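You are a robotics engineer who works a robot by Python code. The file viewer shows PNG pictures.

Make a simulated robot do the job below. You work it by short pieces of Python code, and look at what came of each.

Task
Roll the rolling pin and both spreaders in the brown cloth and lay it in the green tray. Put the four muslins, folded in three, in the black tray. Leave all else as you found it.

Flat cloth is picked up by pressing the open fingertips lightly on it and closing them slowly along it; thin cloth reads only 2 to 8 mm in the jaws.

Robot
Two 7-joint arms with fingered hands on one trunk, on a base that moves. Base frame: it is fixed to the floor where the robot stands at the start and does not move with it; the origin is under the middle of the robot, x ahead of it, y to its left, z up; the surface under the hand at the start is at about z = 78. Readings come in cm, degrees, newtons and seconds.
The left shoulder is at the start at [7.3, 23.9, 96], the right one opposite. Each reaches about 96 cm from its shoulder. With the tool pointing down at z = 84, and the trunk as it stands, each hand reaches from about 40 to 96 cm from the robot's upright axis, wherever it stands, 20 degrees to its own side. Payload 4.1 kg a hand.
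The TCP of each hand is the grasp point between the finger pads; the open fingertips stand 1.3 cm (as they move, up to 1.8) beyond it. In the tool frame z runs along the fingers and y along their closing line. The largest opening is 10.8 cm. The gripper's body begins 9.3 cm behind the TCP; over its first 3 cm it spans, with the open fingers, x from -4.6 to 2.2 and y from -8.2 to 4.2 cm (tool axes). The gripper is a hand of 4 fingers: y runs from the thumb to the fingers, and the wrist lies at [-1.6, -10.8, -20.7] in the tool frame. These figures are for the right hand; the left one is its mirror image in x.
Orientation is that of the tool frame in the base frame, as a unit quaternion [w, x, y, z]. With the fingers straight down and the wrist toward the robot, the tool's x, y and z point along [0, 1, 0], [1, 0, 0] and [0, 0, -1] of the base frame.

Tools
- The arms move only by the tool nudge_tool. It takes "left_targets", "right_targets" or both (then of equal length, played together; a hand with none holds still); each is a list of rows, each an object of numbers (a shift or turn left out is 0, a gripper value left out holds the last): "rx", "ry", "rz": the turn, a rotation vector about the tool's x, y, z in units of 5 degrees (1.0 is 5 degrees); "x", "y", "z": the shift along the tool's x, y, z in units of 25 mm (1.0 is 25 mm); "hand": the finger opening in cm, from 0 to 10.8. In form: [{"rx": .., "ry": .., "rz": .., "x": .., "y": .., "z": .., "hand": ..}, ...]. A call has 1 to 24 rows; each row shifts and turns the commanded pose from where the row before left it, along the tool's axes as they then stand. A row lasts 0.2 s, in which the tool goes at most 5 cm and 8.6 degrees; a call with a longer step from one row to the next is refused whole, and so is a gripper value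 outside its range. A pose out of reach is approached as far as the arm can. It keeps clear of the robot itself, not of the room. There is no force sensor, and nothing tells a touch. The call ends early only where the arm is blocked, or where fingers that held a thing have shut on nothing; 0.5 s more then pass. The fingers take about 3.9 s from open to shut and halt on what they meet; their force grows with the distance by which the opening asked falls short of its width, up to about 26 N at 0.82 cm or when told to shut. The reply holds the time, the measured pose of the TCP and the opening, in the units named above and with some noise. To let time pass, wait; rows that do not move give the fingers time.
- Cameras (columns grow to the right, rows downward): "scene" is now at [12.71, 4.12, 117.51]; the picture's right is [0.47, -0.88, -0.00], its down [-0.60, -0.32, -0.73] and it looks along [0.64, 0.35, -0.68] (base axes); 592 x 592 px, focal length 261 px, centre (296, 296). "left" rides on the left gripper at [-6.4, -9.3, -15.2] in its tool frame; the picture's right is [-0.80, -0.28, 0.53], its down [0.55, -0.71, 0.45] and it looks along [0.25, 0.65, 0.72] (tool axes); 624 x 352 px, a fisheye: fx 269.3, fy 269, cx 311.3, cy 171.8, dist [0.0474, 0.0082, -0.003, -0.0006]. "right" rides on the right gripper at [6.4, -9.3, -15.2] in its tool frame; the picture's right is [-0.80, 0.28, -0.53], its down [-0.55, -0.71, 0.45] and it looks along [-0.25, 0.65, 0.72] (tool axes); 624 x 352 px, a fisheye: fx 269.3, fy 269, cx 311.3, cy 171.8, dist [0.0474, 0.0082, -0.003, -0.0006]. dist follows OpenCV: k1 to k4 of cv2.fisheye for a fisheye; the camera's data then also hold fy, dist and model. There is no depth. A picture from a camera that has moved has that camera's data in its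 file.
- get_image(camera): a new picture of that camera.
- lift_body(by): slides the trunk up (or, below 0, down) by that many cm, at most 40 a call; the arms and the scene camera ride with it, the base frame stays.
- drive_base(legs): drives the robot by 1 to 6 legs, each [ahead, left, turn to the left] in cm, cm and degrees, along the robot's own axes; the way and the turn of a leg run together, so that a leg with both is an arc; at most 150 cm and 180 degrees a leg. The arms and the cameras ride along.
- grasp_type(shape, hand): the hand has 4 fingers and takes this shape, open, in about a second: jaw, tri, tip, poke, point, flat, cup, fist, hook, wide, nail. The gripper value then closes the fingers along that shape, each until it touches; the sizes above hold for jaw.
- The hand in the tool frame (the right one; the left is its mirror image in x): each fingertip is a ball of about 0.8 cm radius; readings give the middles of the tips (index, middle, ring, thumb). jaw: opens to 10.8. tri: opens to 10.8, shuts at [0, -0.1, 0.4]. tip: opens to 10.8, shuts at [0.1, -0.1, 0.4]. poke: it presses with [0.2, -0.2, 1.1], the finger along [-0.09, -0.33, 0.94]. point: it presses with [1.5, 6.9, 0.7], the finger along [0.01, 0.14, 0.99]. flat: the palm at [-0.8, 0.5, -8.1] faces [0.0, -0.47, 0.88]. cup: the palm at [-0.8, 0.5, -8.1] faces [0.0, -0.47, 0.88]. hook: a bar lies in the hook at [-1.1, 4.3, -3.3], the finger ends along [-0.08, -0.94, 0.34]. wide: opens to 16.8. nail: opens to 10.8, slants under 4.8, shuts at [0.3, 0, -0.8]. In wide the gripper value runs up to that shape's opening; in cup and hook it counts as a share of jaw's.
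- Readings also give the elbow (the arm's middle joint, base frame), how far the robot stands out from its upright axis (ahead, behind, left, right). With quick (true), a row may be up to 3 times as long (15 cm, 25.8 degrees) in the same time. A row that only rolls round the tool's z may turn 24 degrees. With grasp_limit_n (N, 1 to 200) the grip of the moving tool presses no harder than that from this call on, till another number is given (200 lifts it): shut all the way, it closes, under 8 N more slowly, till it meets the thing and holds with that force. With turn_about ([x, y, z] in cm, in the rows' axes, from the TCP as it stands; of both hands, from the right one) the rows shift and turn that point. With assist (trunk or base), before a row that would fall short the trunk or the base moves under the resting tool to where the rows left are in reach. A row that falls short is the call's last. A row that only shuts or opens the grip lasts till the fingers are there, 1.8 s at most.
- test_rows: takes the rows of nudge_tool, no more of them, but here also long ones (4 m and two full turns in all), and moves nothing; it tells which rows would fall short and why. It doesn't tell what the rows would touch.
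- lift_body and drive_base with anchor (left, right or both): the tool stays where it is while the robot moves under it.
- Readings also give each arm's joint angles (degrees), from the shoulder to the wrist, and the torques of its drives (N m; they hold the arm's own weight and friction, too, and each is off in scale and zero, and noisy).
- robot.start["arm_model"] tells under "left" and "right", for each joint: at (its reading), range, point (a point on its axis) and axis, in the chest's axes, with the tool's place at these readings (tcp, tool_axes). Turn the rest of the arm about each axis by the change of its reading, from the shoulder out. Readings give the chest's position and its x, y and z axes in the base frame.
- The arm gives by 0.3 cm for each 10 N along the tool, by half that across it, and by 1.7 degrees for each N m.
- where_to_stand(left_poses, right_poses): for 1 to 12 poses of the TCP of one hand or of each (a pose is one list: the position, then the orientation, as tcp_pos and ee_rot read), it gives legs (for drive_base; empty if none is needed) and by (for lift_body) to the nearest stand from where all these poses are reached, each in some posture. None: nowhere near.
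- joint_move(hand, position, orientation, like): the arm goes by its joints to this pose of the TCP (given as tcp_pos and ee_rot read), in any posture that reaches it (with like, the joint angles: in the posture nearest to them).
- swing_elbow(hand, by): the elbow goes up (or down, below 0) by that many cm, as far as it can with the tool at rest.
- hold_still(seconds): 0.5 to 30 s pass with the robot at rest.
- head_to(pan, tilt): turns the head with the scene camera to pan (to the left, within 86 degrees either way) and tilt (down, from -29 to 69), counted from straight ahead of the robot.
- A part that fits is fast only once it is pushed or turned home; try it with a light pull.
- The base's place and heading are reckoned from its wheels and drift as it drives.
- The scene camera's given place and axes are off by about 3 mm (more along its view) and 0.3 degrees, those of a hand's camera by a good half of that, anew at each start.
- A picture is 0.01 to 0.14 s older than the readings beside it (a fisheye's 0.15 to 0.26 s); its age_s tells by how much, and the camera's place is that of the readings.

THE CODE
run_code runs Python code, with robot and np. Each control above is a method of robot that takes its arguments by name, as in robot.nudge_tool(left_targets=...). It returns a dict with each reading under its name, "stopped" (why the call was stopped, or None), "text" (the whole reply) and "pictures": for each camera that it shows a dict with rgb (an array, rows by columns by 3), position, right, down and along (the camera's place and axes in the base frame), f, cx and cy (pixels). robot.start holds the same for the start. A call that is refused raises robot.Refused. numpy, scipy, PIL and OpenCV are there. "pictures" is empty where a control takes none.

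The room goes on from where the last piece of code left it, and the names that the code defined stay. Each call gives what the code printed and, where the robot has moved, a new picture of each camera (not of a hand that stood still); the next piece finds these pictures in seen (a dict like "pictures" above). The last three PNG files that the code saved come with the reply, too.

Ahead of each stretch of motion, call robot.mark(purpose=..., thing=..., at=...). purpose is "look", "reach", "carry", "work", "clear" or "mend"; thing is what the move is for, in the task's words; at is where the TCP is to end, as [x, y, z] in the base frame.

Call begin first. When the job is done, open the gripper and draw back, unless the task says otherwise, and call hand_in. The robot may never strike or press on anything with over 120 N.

Request:
begin()

```text
The code runs in /workdir/runs/start0.
clock: 0.0
left_tcp_pos: [47.67, 47.7, 94.13]
left_ee_rot: [0.0, 0.707, 0.707, -0.001]
left_opening: 10.75
left_shape: jaw
left_fingertips: [[-0.93, 6.03, 0.4], [1.02, 6.13, 0.38], [2.76, 6.21, 0.05], [0.77, -6.09, 0.29]]
left_joint angles: [7.6, 85.6, 28.8, 128.7, 85.4, -92.3, 38.4]
left_joint torques: [7.52, 17.7, 6.58, -1.23, -1.19, 0.75, 0.11]
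left_elbow: [11.7, 62.1, 95.0]
right_tcp_pos: [63.41, -2.26, 101.39]
right_ee_rot: [0.0, 0.707, 0.708, -0.001]
right_opening: 10.79
right_shape: jaw
right_fingertips: [[0.89, 6.09, 0.41], [-0.98, 6.12, 0.41], [-2.8, 6.17, 0.02], [-0.69, -6.11, 0.22]]
right_joint angles: [109.7, 46.6, -69.2, 84.5, -98.9, 88.6, -118.1]
right_joint torques: [19.7, 5.43, 7.22, -4.93, 0.2, -0.11, -0.05]
right_elbow: [41.4, -34.8, 115.7]
trunk travel left (down, up): [-46.6, 47.4]
robot x, y, heading: [0.02, 0.06, -0.2]
stands out: [72.0, 29.0, 70.0, 42.0]
chest position: [0.33, 0.16, 95.92]
chest axes: [[1.0, 0.0, -0.0034], [0.0, 1.0, -0.0017], [0.0034, 0.0017, 1.0]]
head pan, tilt: [28.2, 42.8]
at 0 s; pictures: scene, right, left
```

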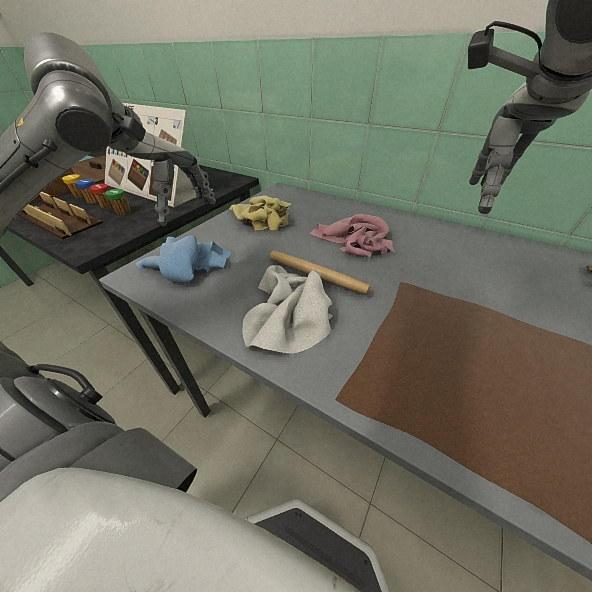

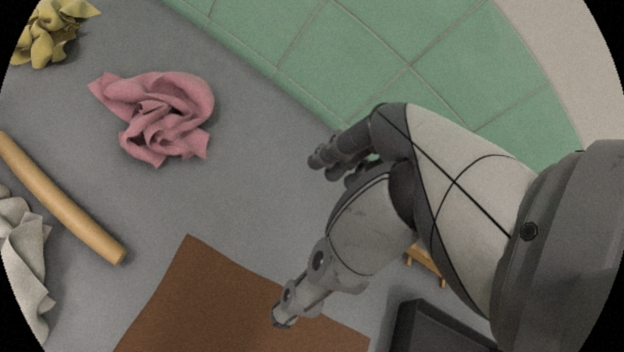

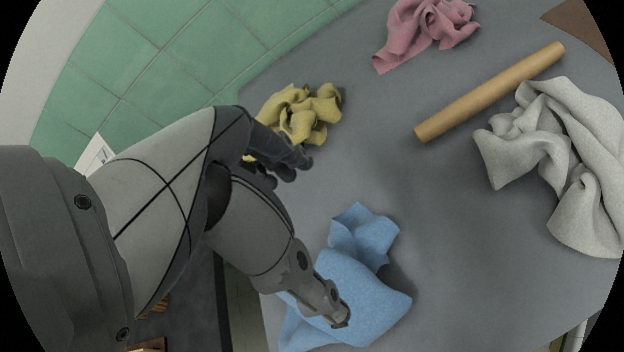

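```python
import time, json, cv2
from PIL import Image
print({k:v for k,v in robot.start.items() if k not in ('pictures','text')})
P0=robot.start['pictures']
for k,v in P0.items(): print(k,{a:b for a,b in v.items() if a!='rgb'})
def save(p,name,s=2,crop=None):
    im=p['rgb'] if isinstance(p,dict) else p
    if crop: im=im[crop[1]:crop[3],crop[0]:crop[2]]
    im=cv2.resize(np.array(im),None,fx=s,fy=s,interpolation=cv2.INTER_CUBIC)
    Image.fromarray(im).save(name)
save(P0['scene'],'s0.png')
robot.mark(purpose='look',thing='the trays and spreaders',at=[63.4,-2.3,101.4])
r=robot.head_to(pan=-25,tilt=42)
print(r['text'])
p=robot.get_image(camera='scene')
print(p.keys())
P1=p['pictures']['scene']
save(P1,'s1.png')
```

```text
{'stopped': None, 'clock': 0.0, 'left_tcp_pos': [47.67, 47.7, 94.13], 'left_ee_rot': [0.0, 0.707, 0.707, -0.001], 'left_opening': 10.75, 'left_shape': 'jaw', 'left_fingertips': [[-0.93, 6.03, 0.4], [1.02, 6.13, 0.38], [2.76, 6.21, 0.05], [0.77, -6.09, 0.29]], 'left_joint angles': [7.6, 85.6, 28.8, 128.7, 85.4, -92.3, 38.4], 'left_joint torques': [7.52, 17.7, 6.58, -1.23, -1.19, 0.75, 0.11], 'left_elbow': [11.7, 62.1, 95.0], 'right_tcp_pos': [63.41, -2.26, 101.39], 'right_ee_rot': [0.0, 0.707, 0.708, -0.001], 'right_opening': 10.79, 'right_shape': 'jaw', 'right_fingertips': [[0.89, 6.09, 0.41], [-0.98, 6.12, 0.41], [-2.8, 6.17, 0.02], [-0.69, -6.11, 0.22]], 'right_joint angles': [109.7, 46.6, -69.2, 84.5, -98.9, 88.6, -118.1], 'right_joint torques': [19.7, 5.43, 7.22, -4.93, 0.2, -0.11, -0.05], 'right_elbow': [41.4, -34.8, 115.7], 'trunk travel left (down, up)': [-46.6, 47.4], 'robot x, y, heading': [0.02, 0.06, -0.2], 'stands out': [72.0, 29.0, 70.0, 42.0], 'chest position': [0.33, 0.16, 95.92], 'chest axes': [[1.0, 0.0, -0.0034], [0.0, 1.0, -0.0017],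 [0.0034, 0.0017, 1.0]], 'head pan, tilt': [28.2, 42.8], 'arm_model': {'left': {'at': [7.58, 85.59, 28.84, 128.73, 85.35, -92.27, 38.39], 'range': [[-66.0, 170.0], [-23.0, 147.0], [-147.0, 147.0], [2.0, 144.0], [-164.0, 164.0], [-115.0, 115.0], [-172.0, 172.0]], 'point': [[6.67, 16.41, 0.08], [6.96, 23.76, 0.11], [7.52, 35.2, -0.71], [11.37, 61.91, -0.78], [19.41, 57.81, 5.55], [36.08, 48.98, 19.36], [39.41, 48.98, 14.99]], 'axis': [[0.001, -0.9548, -0.2971], [0.9908, -0.0392, 0.1294], [-0.0488, -0.9962, 0.0719], [0.5884, -0.0869, -0.8039], [-0.599, 0.6209, -0.5056], [-0.4936, -0.7835, -0.3774], [-0.6063, -0.0011, 0.7953]], 'slides': [False, False, False, False, False, False, False], 'tcp': [47.01, 47.39, -1.28], 'tool_axes': [[-0.0004, 1.0, 0.0011], [1.0, 0.0004, 0.0056], [0.0056, 0.0011, -1.0]]}, 'right': {'at': [109.7, 46.57, -69.23, 84.52, -98.86, 88.62, -118.12], 'range': [[-66.0, 170.0], [-23.0, 147.0], [-147.0, 147.0], [2.0, 144.0], [-164.0, 164.0], [-115.0, 115.0], [-172.0, 172.0]], 'point': [[6.67, -16.73, 0.03], [8.71, -23.23, 2.8], [18.11, -27.63, 7.71], [41.04, -34.97, 19.9], [47.62, -27.14, 24.01], [51.77, -4.28, 26.56], [55.1, -4.26, 22.19]], 'axis': [[-0.001, -0.9558, 0.2939], [0.3402, -0.2767, -0.8987], [0.8189, -0.3827, 0.4278], [-0.4821, -0.0539, 0.8745], [0.3884, 0.8815, 0.2685], [-0.7018, 0.4717, -0.5339], [0.6065, 0.0023, -0.7951]], 'slides': [False, False, False, False, False, False, False], 'tcp': [62.71, -2.6, 5.93], 'tool_axes': [[-0.001, 1.0, 0.0022], [1.0, 0.001, 0.0058], [0.0058, 0.0022, -1.0]]}}}
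scene {'position': array([ 12.71,   4.12, 117.51]), 'right': array([ 4.733e-01, -8.809e-01, -2.000e-04]), 'down': array([-0.6014, -0.323 , -0.7307]), 'along': array([ 0.6436,  0.346 , -0.6827]), 'f': 260.6, 'cx': 296.0, 'cy': 296.0, 'age_s': 0.04}
right {'position': array([ 54.11,   4.21, 116.52]), 'right': array([ 0.2838, -0.7961,  0.5345]), 'down': array([-0.7048, -0.5511, -0.4467]), 'along': array([ 0.6502, -0.2499, -0.7176]), 'f': 269.3, 'cx': 311.3, 'cy': 171.8, 'fy': 269.0, 'dist': array([ 0.0474,  0.0082, -0.003 , -0.0006]), 'model': 'fisheye', 'age_s': 0.246}
left {'position': array([ 38.4 ,  41.36, 109.44]), 'right': array([-0.2827, -0.7998, -0.5296]), 'down': array([-0.7058,  0.5473, -0.4498]), 'along': array([ 0.6496,  0.2467, -0.7192]), 'f': 269.3, 'cx': 311.3, 'cy': 171.8, 'fy': 269.0, 'dist': array([ 0.0474,  0.0082, -0.003 , -0.0006]), 'model': 'fisheye', 'age_s': 0.212}
clock: 1.6
left_tcp_pos: [47.69, 47.75, 94.1]
left_ee_rot: [0.001, 0.707, 0.707, -0.002]
left_opening: 10.75
left_shape: jaw
left_fingertips: [[-0.93, 6.03, 0.4], [1.02, 6.13, 0.38], [2.76, 6.21, 0.05], [0.77, -6.09, 0.29]]
left_joint angles: [7.6, 85.6, 28.8, 128.6, 85.4, -92.2, 38.3]
left_joint torques: [7.44, 17.29, 6.58, -1.55, -1.15, 0.73, 0.08]
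left_elbow: [11.7, 62.1, 95.0]
right_tcp_pos: [63.41, -2.23, 101.41]
right_ee_rot: [0.0, 0.707, 0.708, -0.001]
right_opening: 10.79
right_shape: jaw
right_fingertips: [[0.89, 6.09, 0.41], [-0.98, 6.12, 0.41], [-2.8, 6.17, 0.02], [-0.69, -6.11, 0.22]]
right_joint angles: [109.8, 46.5, -69.2, 84.4, -98.8, 88.7, -118.2]
right_joint torques: [19.76, 4.85, 7.39, -4.62, 0.19, -0.14, -0.05]
right_elbow: [41.5, -34.7, 115.8]
trunk travel left (down, up): [-46.6, 47.4]
robot x, y, heading: [0.02, 0.06, -0.2]
stands out: [72.0, 29.0, 70.0, 42.0]
chest position: [0.33, 0.16, 95.92]
chest axes: [[1.0, 0.0, -0.0034], [0.0, 1.0, -0.0016], [0.0034, 0.0016, 1.0]]
head pan, tilt: [-25.0, 42.0]
dict_keys(['stopped', 'text', 'taken', 'pictures'])
at 2 s; pictures: scene, s0.png, s1.png
```

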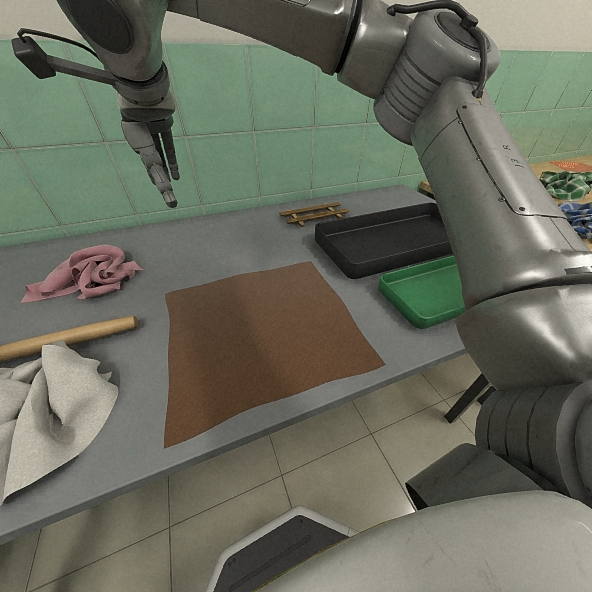

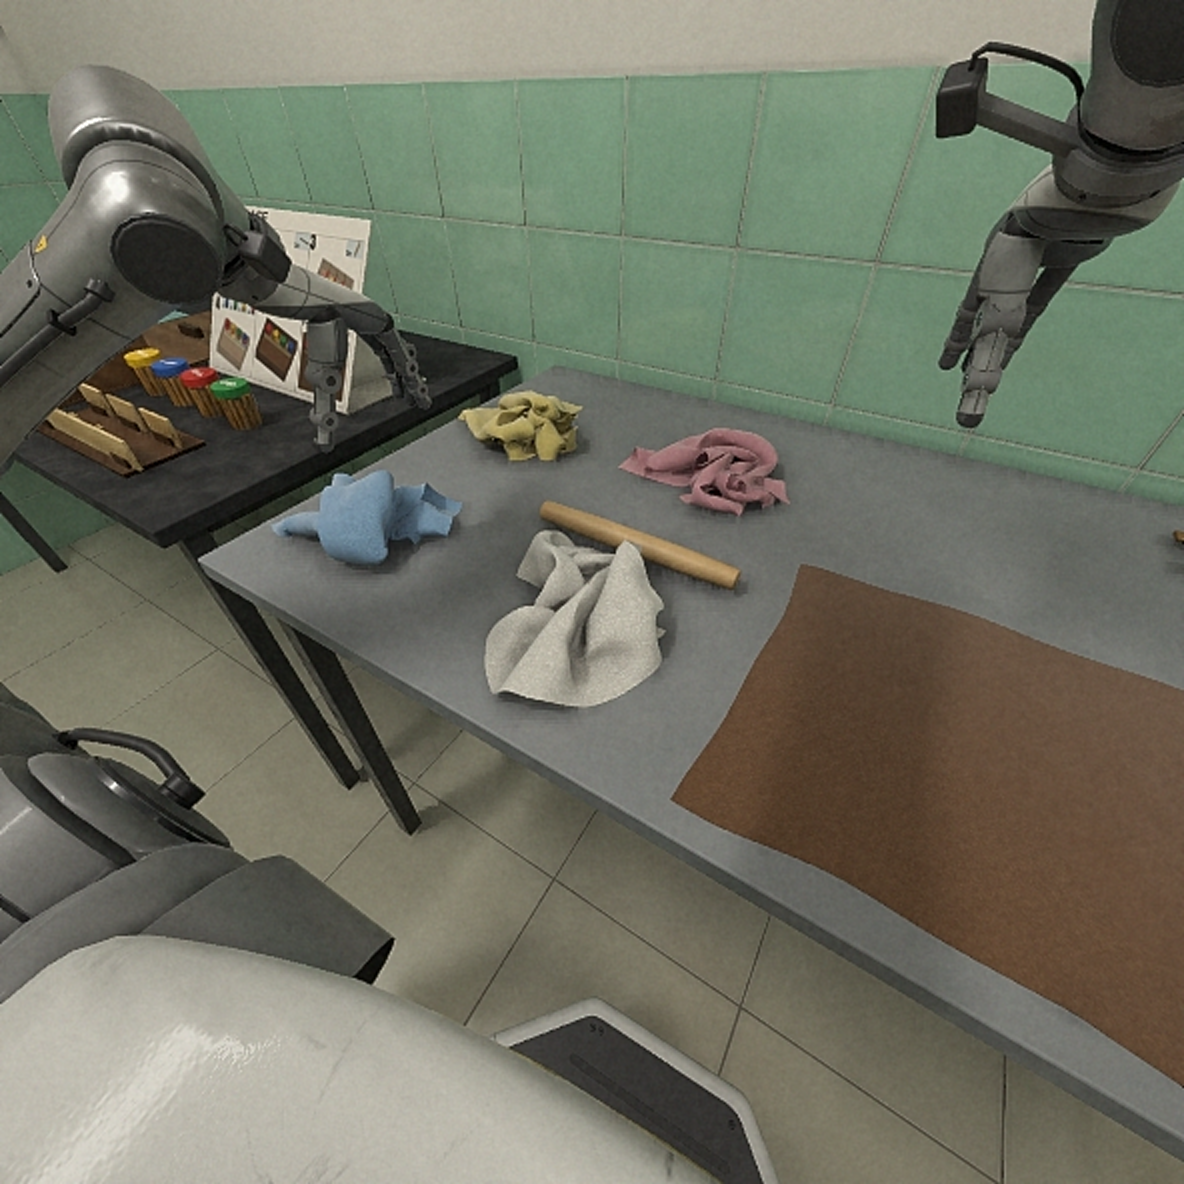

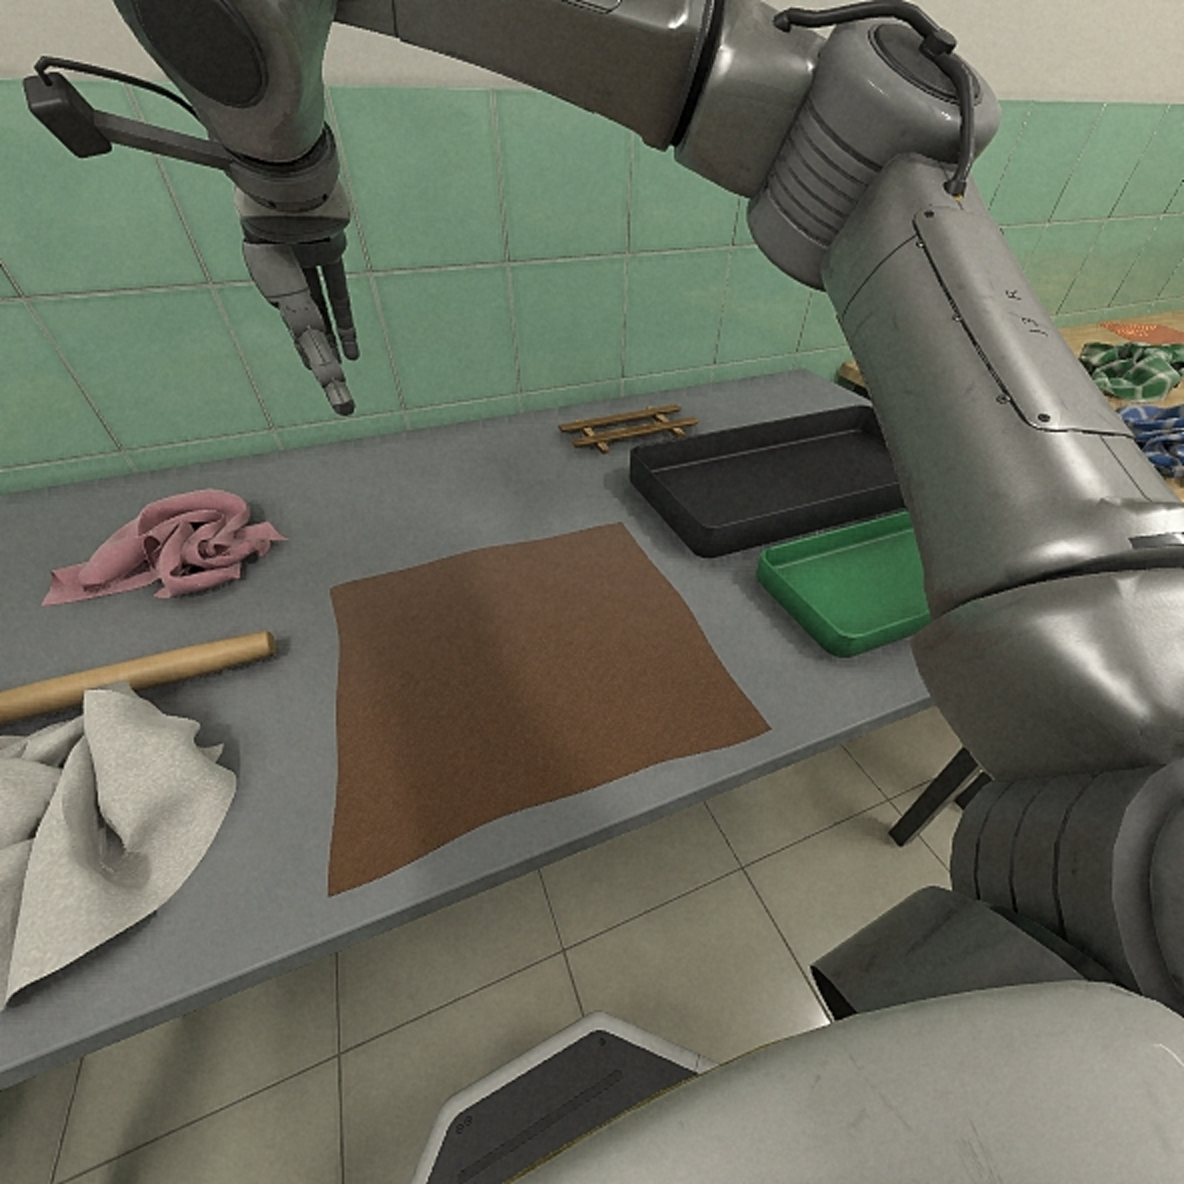

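```python
from scipy.spatial.transform import Rotation as Rot, Slerp
from PIL import ImageDraw
def proj(p,X):
    X=np.asarray(X,float); d=X-p['position']
    x=d@p['right']; y=d@p['down']; z=d@p['along']
    if p.get('model')=='fisheye':
        r=np.hypot(x,y); th=np.arctan2(r,z); k=p['dist']
        td=th*(1+k[0]*th**2+k[1]*th**4+k[2]*th**6+k[3]*th**8)
        s=td/np.maximum(r,1e-9)
        u=p['cx']+p['f']*x*s; v=p['cy']+p['fy']*y*s
        u=np.where(th>1.35,-1e4,u)
    else:
        zz=np.where(z>1e-3,z,1e-3)
        u=p['cx']+p['f']*x/zz; v=p['cy']+p['f']*y/zz
    return np.stack([u,v],-1)
def ray(p,u,v):
    if p.get('model')=='fisheye':
        a=(u-p['cx'])/p['f']; b=(v-p['cy'])/p['fy']; td=np.hypot(a,b); k=p['dist']; th=td
        for _ in range(20): th=td/(1+k[0]*th**2+k[1]*th**4+k[2]*th**6+k[3]*th**8)
        s=np.sin(th)/max(td,1e-9); d=a*s*p['right']+b*s*p['down']+np.cos(th)*p['along']
    else:
        d=(u-p['cx'])/p['f']*p['right']+(v-p['cy'])/p['f']*p['down']+p['along']
    return d/np.linalg.norm(d)
def hit(p,u,v,z=None):
    if z is None: z=ZT
    d=ray(p,u,v); return p['position']+d*(z-p['position'][2])/d[2]
def tri(*obs):
    A=np.zeros((3,3)); b=np.zeros(3)
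    for p,u,v in obs:
        d=ray(p,u,v); M=np.eye(3)-np.outer(d,d); A+=M; b+=M@p['position']
    X=np.linalg.solve(A,b)
    return X.round(2),[round(float(np.linalg.norm(np.cross(X-p['position'],ray(p,u,v)))),2) for p,u,v in obs]
def ortho(p,xr,yr,z=None,s=8,name=None,grid=10):
    if z is None: z=ZT
    xs=xr[1]-(np.arange(int((xr[1]-xr[0])*s))+.5)/s; ys=yr[1]-(np.arange(int((yr[1]-yr[0])*s))+.5)/s
    Y,X=np.meshgrid(ys,xs); uv=proj(p,np.stack([X,Y,np.full_like(X,z)],-1)).astype(np.float32)
    im=cv2.remap(np.ascontiguousarray(p['rgb']),uv[...,0],uv[...,1],cv2.INTER_CUBIC)
    if grid:
        ov=im.copy()
        for x in np.arange(np.ceil(xr[0]/grid)*grid,xr[1]+.01,grid):
            r=int((xr[1]-x)*s); cv2.line(ov,(0,r),(im.shape[1],r),(255,255,255),1)
        for y in np.arange(np.ceil(yr[0]/grid)*grid,yr[1]+.01,grid):
            c=int((yr[1]-y)*s); cv2.line(ov,(c,0),(c,im.shape[0]),(255,255,255),1)
        im=cv2.addWeighted(im,.75,ov,.25,0)
        for x in np.arange(np.ceil(xr[0]/grid)*grid,xr[1]+.01,grid):
            cv2.putText(im,'%g'%x,(2,int((xr[1]-x)*s)-2),0,.45,(255,255,0),1)
        for y in np.arange(np.ceil(yr[0]/grid)*grid,yr[1]+.01,grid):
            cv2.putText(im,'%g'%y,(int((yr[1]-y)*s)+2,12),0,.45,(0,255,255),1)
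    if name: Image.fromarray(im).save(name)
    return im
ZT=78
print('cloth corner', tri((P0['scene'],401,282),(P0['right'],187,234),(P1,165,293.5)))
print('cloth corner', tri((P0['scene'],401,282),(P0['left'],540,19)))
print('pin end R', tri((P0['scene'],369,289),(P0['right'],119,257),(P0['left'],562,49),(P1,136,322)))
print('pin end L', tri((P0['scene'],272,255),(P0['left'],419,135)))
print('pink corner', tri((P0['scene'],310,233.5),(P0['right'],88,85),(P0['left'],380,75),(P1,21,302)))
ortho(P0['scene'],(20,110),(-40,90),name='a.png')
ortho(P1,(20,110),(-110,40),name='b.png')
save(P1,'c.png',6,(260,170,470,340))
```

```text
cloth corner (array([65.69,  4.66, 78.2 ]), [0.03, 0.1, 0.12])
cloth corner (array([65.83,  4.61, 78.2 ]), [0.11, 0.11])
pin end R (array([57.52, 10.28, 79.83]), [0.14, 0.23, 0.18, 0.34])
pin end L (array([59.25, 35.83, 79.9 ]), [0.37, 0.37])
pink corner (array([76.25, 33.45, 78.09]), [0.19, 0.15, 0.26, 0.26])
at 2 s; pictures: a.png, b.png, c.png
```

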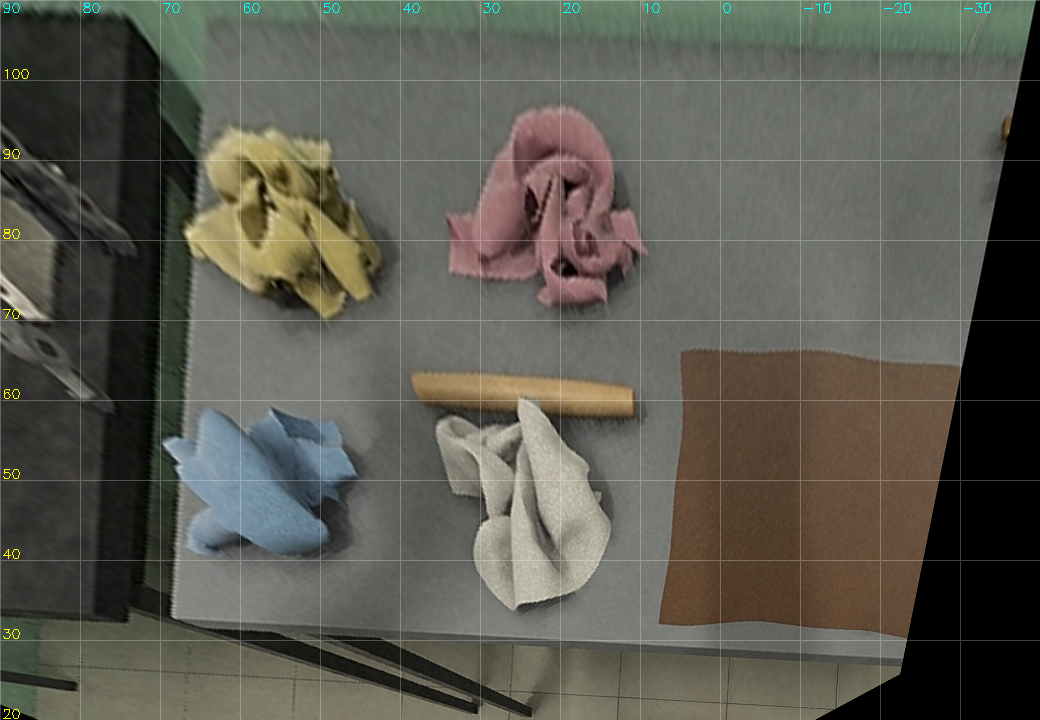

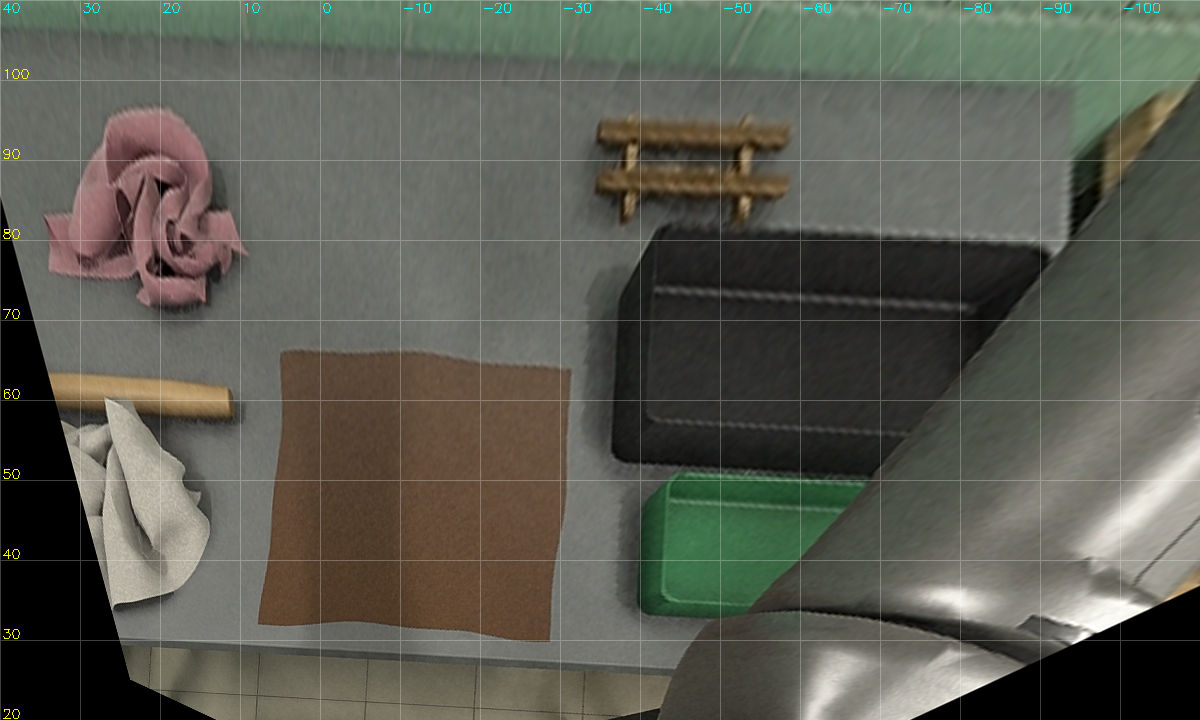

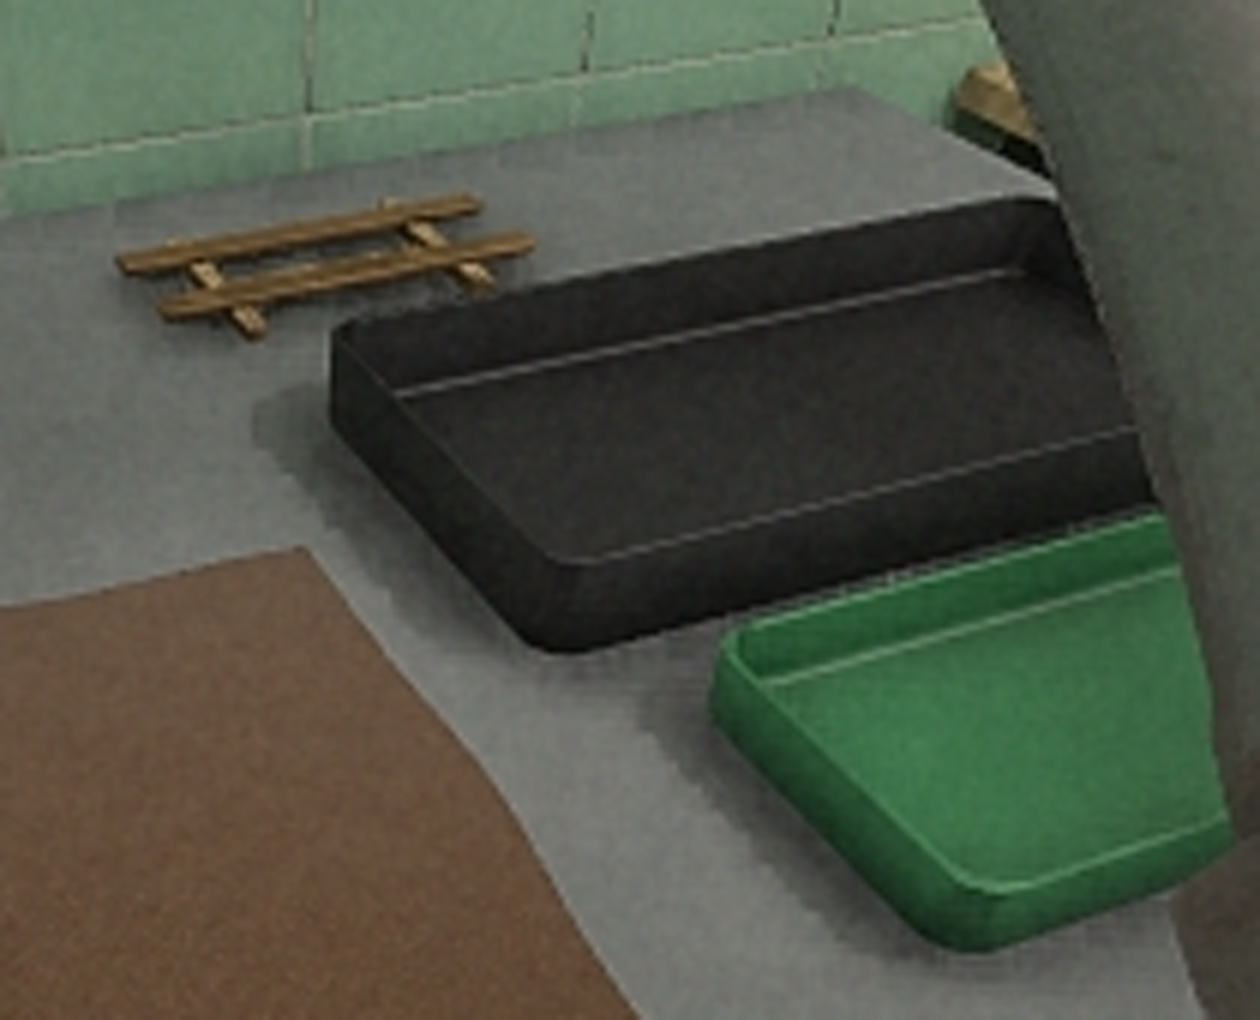

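```python
from scipy.optimize import least_squares
AM=robot.start['arm_model']
def fk(h,q,full=False):
    m=AM[h]; R=np.eye(3); t=np.zeros(3); pts=[]
    for i in range(7):
        a=np.array(m['axis'][i]); a=a/np.linalg.norm(a); p=np.array(m['point'][i])
        pts.append(R@p+t)
        Ri=Rot.from_rotvec(a*np.radians(q[i]-m['at'][i])).as_matrix()
        t=R@(p-Ri@p)+t; R=R@Ri
    T=R@np.array(m['tcp'])+t; A=R@np.array(m['tool_axes']).T
    return (T,A,np.array(pts)) if full else (T,A)
R0=np.array([[0,1,0],[1,0,0],[0,0,-1.]]).T
def ori(yaw=0,pitch=0,roll=0):
    # yaw about base z (left +), pitch: fingers tilt forward (+), roll: fingers tilt to the left (+)
    return Rot.from_euler('z',yaw,degrees=True).as_matrix()@Rot.from_euler('x',roll,degrees=True).as_matrix()@Rot.from_euler('y',-pitch,degrees=True).as_matrix()@R0
def ik(h,pos,R,q0,w=0.002):
    rg=np.array(AM[h]['range']); q0=np.clip(q0,rg[:,0]+1,rg[:,1]-1)
    def f(q):
        T,A=fk(h,q); return np.r_[T-pos,20*Rot.from_matrix(R.T@A).as_rotvec(),w*(q-q0)]
    s=least_squares(f,q0,bounds=(rg[:,0],rg[:,1])); return s.x,np.linalg.norm(s.fun[:6])
for h in ('left','right'):
    T,A,pts=fk(h,np.zeros(7),True); print(h,T.round(1),A.round(2),pts.round(1))
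def q2R(q): return Rot.from_quat([q[1],q[2],q[3],q[0]]).as_matrix()
def R2q(R): q=Rot.from_matrix(R).as_quat(); return [q[3],q[0],q[1],q[2]]
print('sticks',hit(P1,260+120/6,170+262/6,80.8),hit(P1,260+482/6,170+200/6,80.8),hit(P1,260+160/6,170+305/6,80.8),hit(P1,260+532/6,170+238/6,80.8))
print('rest foot',hit(P1,260+255/6,170+342/6,78),hit(P1,260+488/6,170+293/6,78))
print(tri((P1,260+255/6,170+338/6),(P0['right'],408,263)),tri((P1,260+160/6,170+305/6),(P0['scene'],586,269)))
save(P0['right'],'a.png',8,(370,220,500,352))
for tz in (96,106,116,126):
  for pos,R in [((89,-44,81),ori(-3,0)),((89,-44,81),ori(-3,20)),((33,-22,79),ori(-3,0)),((45,-11,79),ori(-3,0)),((58,-11,79),ori(-3,0))]:
    q,e=ik('right',np.array(pos)-[0.3,-11,tz],R,np.array(robot.start['right_joint angles']))
    print(tz,pos,q.round(),round(e,2),(fk('right',q,True)[2][3]+[0.3,-11,tz]).round())
```

```text
left [  3.2  28.8 -94.3] [[-0.   0.8 -0.6]
 [ 1.   0.   0. ]
 [ 0.  -0.6 -0.8]] [[  6.7  16.4   0.1]
 [  6.7  23.8   0.1]
 [  6.7  23.8 -11.4]
 [ 10.   23.8 -38.2]
 [  6.8  23.9 -48.8]
 [  6.9  30.4 -71.2]
 [  6.9  30.4 -76.7]]
right [  3.2 -28.8 -94.3] [[ 0.   0.8 -0.6]
 [ 1.   0.   0. ]
 [ 0.  -0.6 -0.8]] [[  6.7 -16.7   0. ]
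 [  6.7 -24.1   0. ]
 [  6.7 -24.1 -11.5]
 [ 10.  -24.  -38.3]
 [  6.8 -24.  -48.8]
 [  6.9 -30.5 -71.3]
 [  6.9 -30.5 -76.8]]
sticks [ 87.91786306 -32.77494153  80.8       ] [ 86.77157474 -54.94677589  80.8       ] [ 82.36854751 -32.71015697  80.8       ] [ 81.20232863 -54.68785298  80.8       ]
rest foot [ 81.56158269 -37.82486966  78.        ] [ 81.29506394 -52.27419162  78.        ]
(array([ 82.55, -38.52,  78.01]), [0.39, 0.39]) (array([ 96.24, -37.61,  74.92]), [1.46, 1.46])
96 (89, -44, 81) [  86.   44.  -77.   30.  -90.   54. -172.] 0.69 [ 45. -49. 101.]
96 (89, -44, 81) [  81.   56.  -75.   55. -112.   37. -147.] 0.0 [ 41. -56. 100.]
96 (33, -22, 79) [  87.   40.  -62.  144. -104.  115.  -61.] 3.23 [ 46. -46. 101.]
96 (45, -11, 79) [  97.   37.  -75.  125. -114.   97.  -70.] 0.0 [ 46. -42. 106.]
96 (58, -11, 79) [  94.   40.  -77.  105. -117.   85.  -91.] 0.0 [ 45. -45. 105.]
106 (89, -44, 81) [  79.   41.  -77.   28.  -90.   46. -172.] 0.66 [ 45. -49. 105.]
106 (89, -44, 81) [  75.   52.  -79.   52. -118.   28. -140.] 0.0 [ 41. -55. 106.]
106 (33, -22, 79) [ 132.    9. -123.  144. -122.   61.  -10.] 2.63 [ 38. -20. 130.]
106 (45, -11, 79) [  85.   32.  -80.  125. -129.   98.  -68.] 0.0 [ 47. -42. 107.]
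106 (58, -11, 79) [  86.   36.  -81.  104. -128.   82.  -86.] 0.0 [ 46. -44. 109.]
116 (89, -44, 81) [  72.   36.  -79.   23.  -90.   37. -172.] 1.41 [ 45. -47. 110.]
116 (89, -44, 81) [  69.   45.  -82.   43. -121.   20. -137.] 0.0 [ 42. -52. 110.]
116 (33, -22, 79) [  90.   23. -116.  144. -144.   97.  -28.] 0.02 [ 48. -36. 117.]
116 (45, -11, 79) [  74.   29.  -86.  120. -143.   95.  -69.] 0.0 [ 46. -42. 109.]
116 (58, -11, 79) [  77.   32.  -85.  100. -138.   78.  -84.] 0.0 [ 46. -43. 112.]
126 (89, -44, 81) [  65.   30.  -81.   16.  -90.   27. -172.] 3.15 [ 44. -44. 114.]
126 (89, -44, 81) [  60.   32.  -79.   21.  -92.    7. -172.] 0.18 [ 42. -47. 112.]
126 (33, -22, 79) [  64.   32. -108.  134. -164.  100.  -52.] 0.0 [ 42. -47. 112.]
126 (45, -11, 79) [  65.   25.  -92.  111. -154.   89.  -70.] 0.0 [ 44. -42. 112.]
126 (58, -11, 79) [  68.   27.  -88.   91. -148.   72.  -83.] 0.0 [ 45. -42. 115.]
at 2 s; pictures: a.png
```

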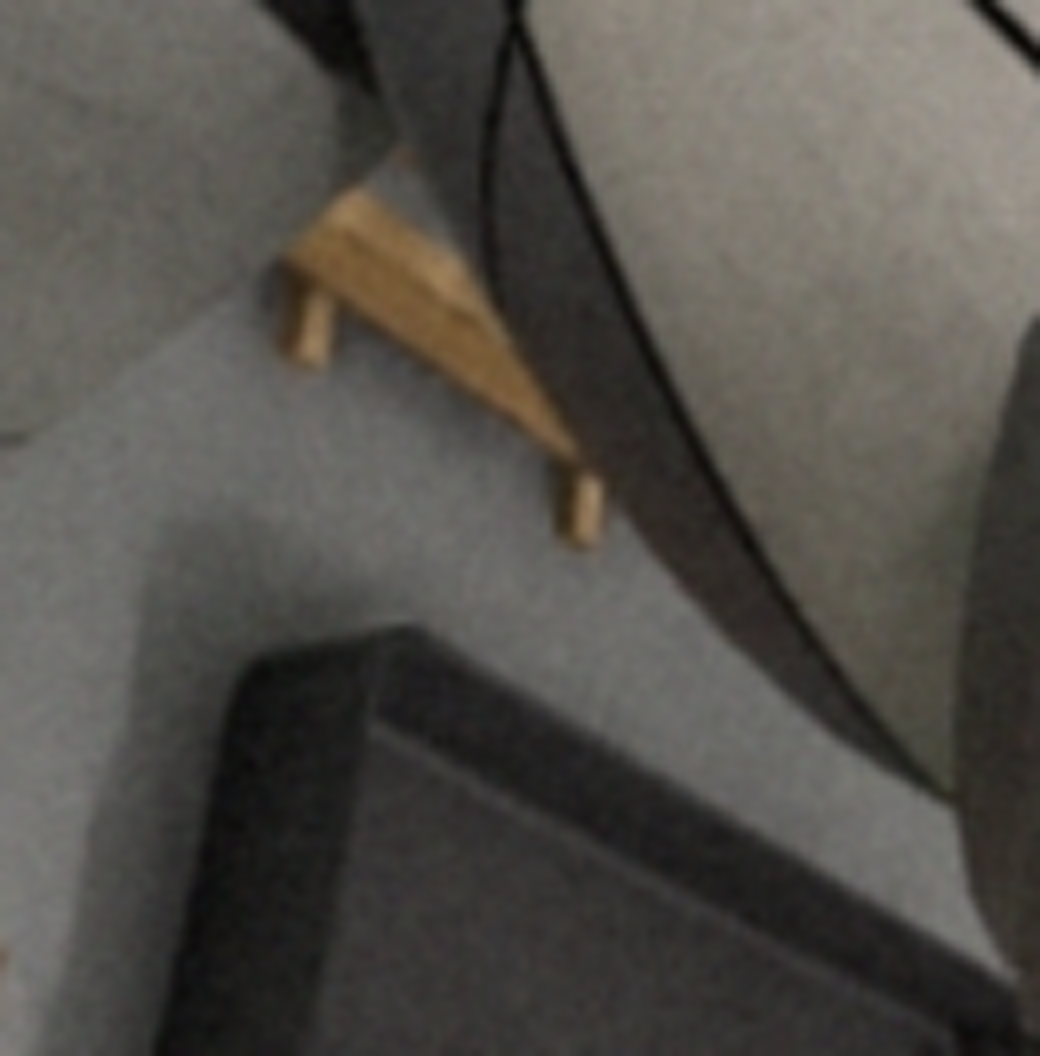

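```python
rng=np.random.default_rng(0)
def iks(h,pos,R,n=25):
    rg=np.array(AM[h]['range']); out=[]
    for i in range(n):
        q,e=ik(h,pos,R,rng.uniform(rg[:,0]*.8,rg[:,1]*.8),w=1e-4)
        if e<.1: out.append(q)
    return out
for tz in (106,120):
  for pos,R in [((45,-10,79),ori(0,0)),((65,-10,79),ori(0,0)),((50,-10,85),ori(0,28)),((50,-15,79),ori(45,0)),((50,-15,79),ori(90,0))]:
    S=iks('right',np.array(pos)-[0.3,0,tz],R)
    S=sorted(S,key=lambda q:fk('right',q,True)[2][3][2])
    print(tz,pos)
    for q in S[::max(1,len(S)//4)]: print('   ',q.round(),(fk('right',q,True)[2][3]+[0.3,0,tz]).round())
```

```text
106 (45, -10, 79)
    [  11.  -20.  -26.  136.  -33. -115.    5.] [16. -9. 72.]
    [  10.  -23.  -24.  135.  -35. -113.    1.] [15. -8. 72.]
    [  43.   37.  -38.  137. -147.  115. -112.] [ 35. -42.  86.]
    [  64.   48.  -62.  136. -136.  101.  -89.] [ 40. -44. 100.]
    [  99.   47. -101.  135. -130.   77.  -62.] [ 43. -38. 118.]
106 (65, -10, 79)
    [  35.  -13.   -6.  104.  -17. -102.   12.] [ 30. -13.  77.]
    [ 37. -23.   5. 102. -27. -97.   1.] [29. -7. 79.]
    [ 55.  40. -59. 115.  33. -90.  75.] [ 39. -41.  92.]
    [ 85.  50. -98. 117.  42. -67. 101.] [ 43. -42. 110.]
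    [ 105.   44. -114.   97. -116.   48.  -89.] [ 44. -35. 121.]
106 (50, -10, 85)
    [ 12.  -1. -39. 140. -34. -95.  24.] [ 17. -21.  69.]
    [  7. -11. -35. 140. -36. -89.  14.] [ 14. -15.  69.]
    [ 15.   6. -43. 141. -32. -98.  32.] [ 20. -25.  70.]
    [  2. -23. -30. 139. -38. -83.   1.] [11. -8. 72.]
    [  33.   30.  -61.  144.  -20. -109.   66.] [ 30. -39.  79.]
106 (50, -15, 79)
    [  22.    9.   11.  124. -143.  115.  155.] [ 25. -29.  72.]
    [  39.   58.  -35.  121. -115.   69. -167.] [ 29. -53.  93.]
    [ 60.  71. -78. 140.  43. -51.  51.] [ 31. -55. 104.]
    [ 124.  -23.  147.  121.  -57.  -84. -123.] [ 35.   4. 117.]
106 (50, -15, 79)
    [  28.   21.   -6.  126.   73. -115.  -29.] [ 29. -35.  76.]
    [ 36.  45. -25. 104. -93.  86. 135.] [ 31. -48.  86.]
    [ 46.  61. -46. 128.  91. -65. -23.] [ 31. -53.  96.]
    [ 79.  71. -88. 128. 102. -38. -26.] [ 34. -53. 112.]
    [ 122.   45. -145.  110. -154.  -24. -116.] [ 39. -34. 130.]
120 (45, -10, 79)
    [  0.   6. -40. 127. -19. -94.  35.] [ 10. -26.  82.]
    [-11. -23. -24. 124. -31. -83.   2.] [ 4. -8. 85.]
    [  31.   39.  -50.  129. -164.   96. -112.] [ 28. -44.  95.]
    [  61.   46. -107.  135.   10.  -88.  118.] [ 39. -44. 109.]
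    [ 105.   18. -133.  125. -147.   65.  -25.] [ 47. -20. 130.]
120 (65, -10, 79)
    [ 22.  -9. -13.  95. -15. -82.  19.] [ 24. -16.  86.]
    [ 24. -23.   3.  93. -25. -77.   3.] [23. -8. 89.]
    [ 34.  25. -48. 101.  11. -82.  59.] [ 31. -36.  92.]
    [  74.   43. -106.  105.   28.  -59.  109.] [ 43. -40. 116.]
    [  90.   36. -113.   90. -132.   47.  -79.] [ 46. -33. 124.]
120 (50, -10, 85)
    [ -6.   6. -40. 126. -38. -65.  38.] [  5. -26.  82.]
    [  7.  24. -54. 127. -37. -78.  61.] [ 14. -37.  84.]
    [-19. -23. -27. 127. -33. -51.   2.] [-0. -8. 86.]
    [ 25.  37. -74. 129. -31. -89.  83.] [ 24. -44.  92.]
120 (50, -15, 79)
    [   7.   -6.   -4.  124.   17. -101.  -32.] [ 14. -19.  83.]
    [   7.  -12.   -0.  123.   13. -103.  -37.] [ 15. -16.  83.]
    [  16.   39.  -23.  112. -130.   70.  172.] [ 20. -47.  92.]
    [ 29.  55. -60. 128.  32. -56.  32.] [ 25. -52. 100.]
    [  61.   63.  -85.  113. -130.   35. -144.] [ 34. -52. 115.]
120 (50, -15, 79)
    [  16.    5.   -3.  115.   48. -115.  -56.] [ 21. -26.  84.]
    [ 25.  42. -35. 118.  73. -76. -36.] [ 25. -47.  95.]
    [ 32.  49. -44.  95. -92.  65. 122.] [ 28. -49. 100.]
    [  83.   57. -127.  104.  -15.   14.   75.] [ 40. -47. 123.]
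at 2 s; pictures: none, as the robot has not moved
```

```python
S={}   # last readings
CMD={}
def upd(r,sync=()):
    S.update({k:v for k,v in r.items() if k not in('pictures','text')})
    for h in sync: CMD[h]=(np.array(r[h+'_tcp_pos'],float),q2R(r[h+'_ee_rot']))
    return r
def eul(R):
    e=Rot.from_matrix(R@R0.T).as_euler('ZXY',degrees=True); return np.array([e[0],-e[2],e[1]]).round(1)
def st(hs=('left','right')):
    if S.get('stopped'): print('STOPPED',S['stopped'])
    print('t',S['clock'],'base',S['robot x, y, heading'],'chest',S['chest position'])
    for h in hs:
        print(h,S[h+'_tcp_pos'],eul(q2R(S[h+'_ee_rot'])),'open',S[h+'_opening'],'err',(np.array(S[h+'_tcp_pos'])-CMD[h][0]).round(2),'q',np.round(S[h+'_joint angles']).tolist(),'elb',S[h+'_elbow'])
def pic(c='scene'): return robot.get_image(camera=c)['pictures'][c]
def toC(pos,R):
    C=np.array(S['chest axes']).T; return C.T@(np.array(pos)-S['chest position']),C.T@R
def ikw(h,pos,R,q0=None):
    p,Rc=toC(pos,R); q,e=ik(h,p,Rc,np.array(S[h+'_joint angles'] if q0 is None else q0,float))
    C=np.array(S['chest axes']).T
    return q.round(1),round(e,2),(C@fk(h,q,True)[2][3]+S['chest position']).round()
upd(r,('left','right'))
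Rb=Rot.from_euler('z',-2.3,degrees=True).as_matrix()
for h,pos,q0 in [('right',(87.3,-43.9,79.7),[55,40,-70,60,30,-50,70]),('right',(56,-12,79.7),[45,40,-60,110,20,-85,75]),('left',(58.4,23,79.7),S['left_joint angles']),('left',(53,-12,79.7),S['left_joint angles'])]:
    q,e=ik(h,Rb.T@(np.array(pos)-[3.3,-13,112]),Rb.T@ori(-2.5),np.array(q0)); print(h,q.round(),e.round(2),(Rb@fk(h,q,True)[2][3]+[3.3,-13,112]).round())
robot.mark(purpose='reach',thing='rolling pin and spreaders',at=[66,-18,117])
upd(robot.lift_body(by=16),('left','right'))
upd(robot.drive_base(legs=[[3,-13,-2.2]]),('left','right'))
st()
```

```text
right [ 65.  41. -66.  64.  53. -52.  45.] 0.0 [ 44. -55. 103.]
right [  48.   20.  -67.  119.   16. -107.   85.] 0.0 [ 40. -45.  89.]
left [  7.  54. -14. 128.  34. -79.  40.] 0.0 [19. 41. 90.]
left [  33.   20.  -57.  128.    5. -112.   69.] 0.0 [35. 18. 82.]
t 5.6 base [2.75, -13.42, -2.3] chest [3.01, -12.97, 111.89]
left [52.01, 32.81, 110.02] [-2.1 -0.1 -0.4] open 10.75 err [0. 0. 0.] q [8.0, 85.0, 29.0, 129.0, 85.0, -93.0, 38.0] elb [16.7, 48.2, 110.8]
right [65.89, -17.61, 117.46] [-1.9  0.  -0.3] open 10.79 err [0. 0. 0.] q [110.0, 46.0, -69.0, 84.0, -99.0, 89.0, -118.0] elb [42.8, -49.6, 131.8]
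at 6 s; pictures: scene, right, left
```

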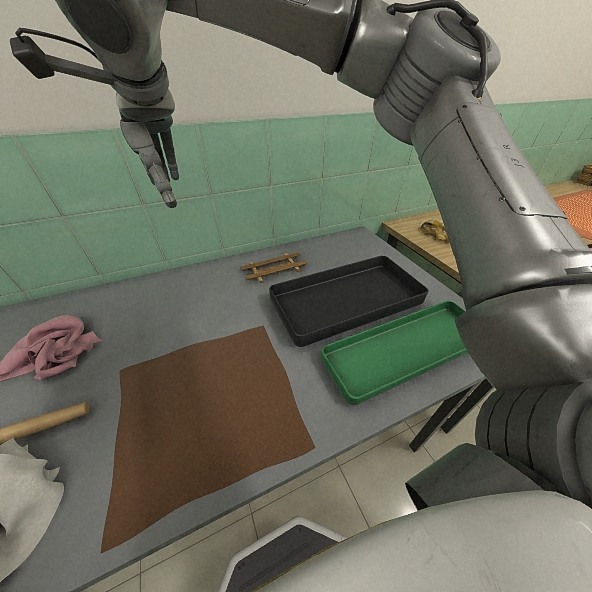

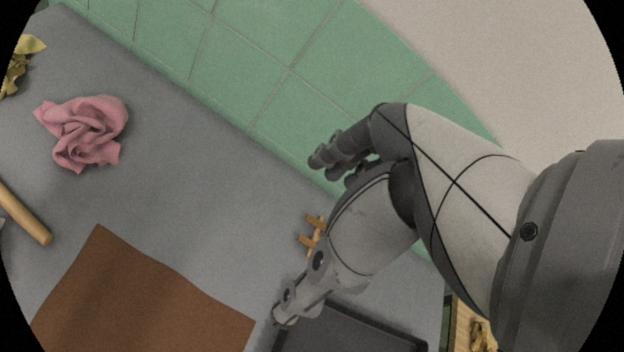

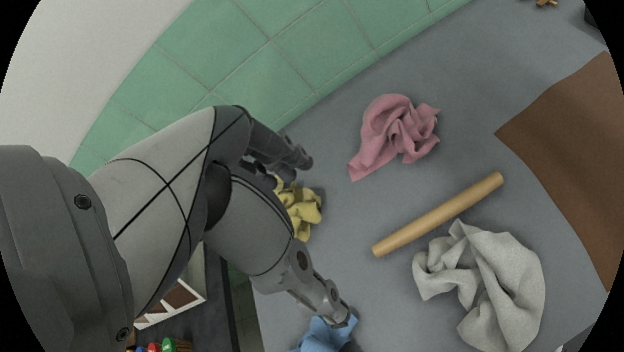

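```python
P2=dict(seen)
ortho(P2['scene'],(20,100),(-95,25),s=10,name='a.png')
save(P2['scene'],'b.png',12,(230,240,320,295))
save(P2['left'],'c.png',5,(350,30,624,300))
```

```text
at 6 s; pictures: a.png, b.png, c.png
```

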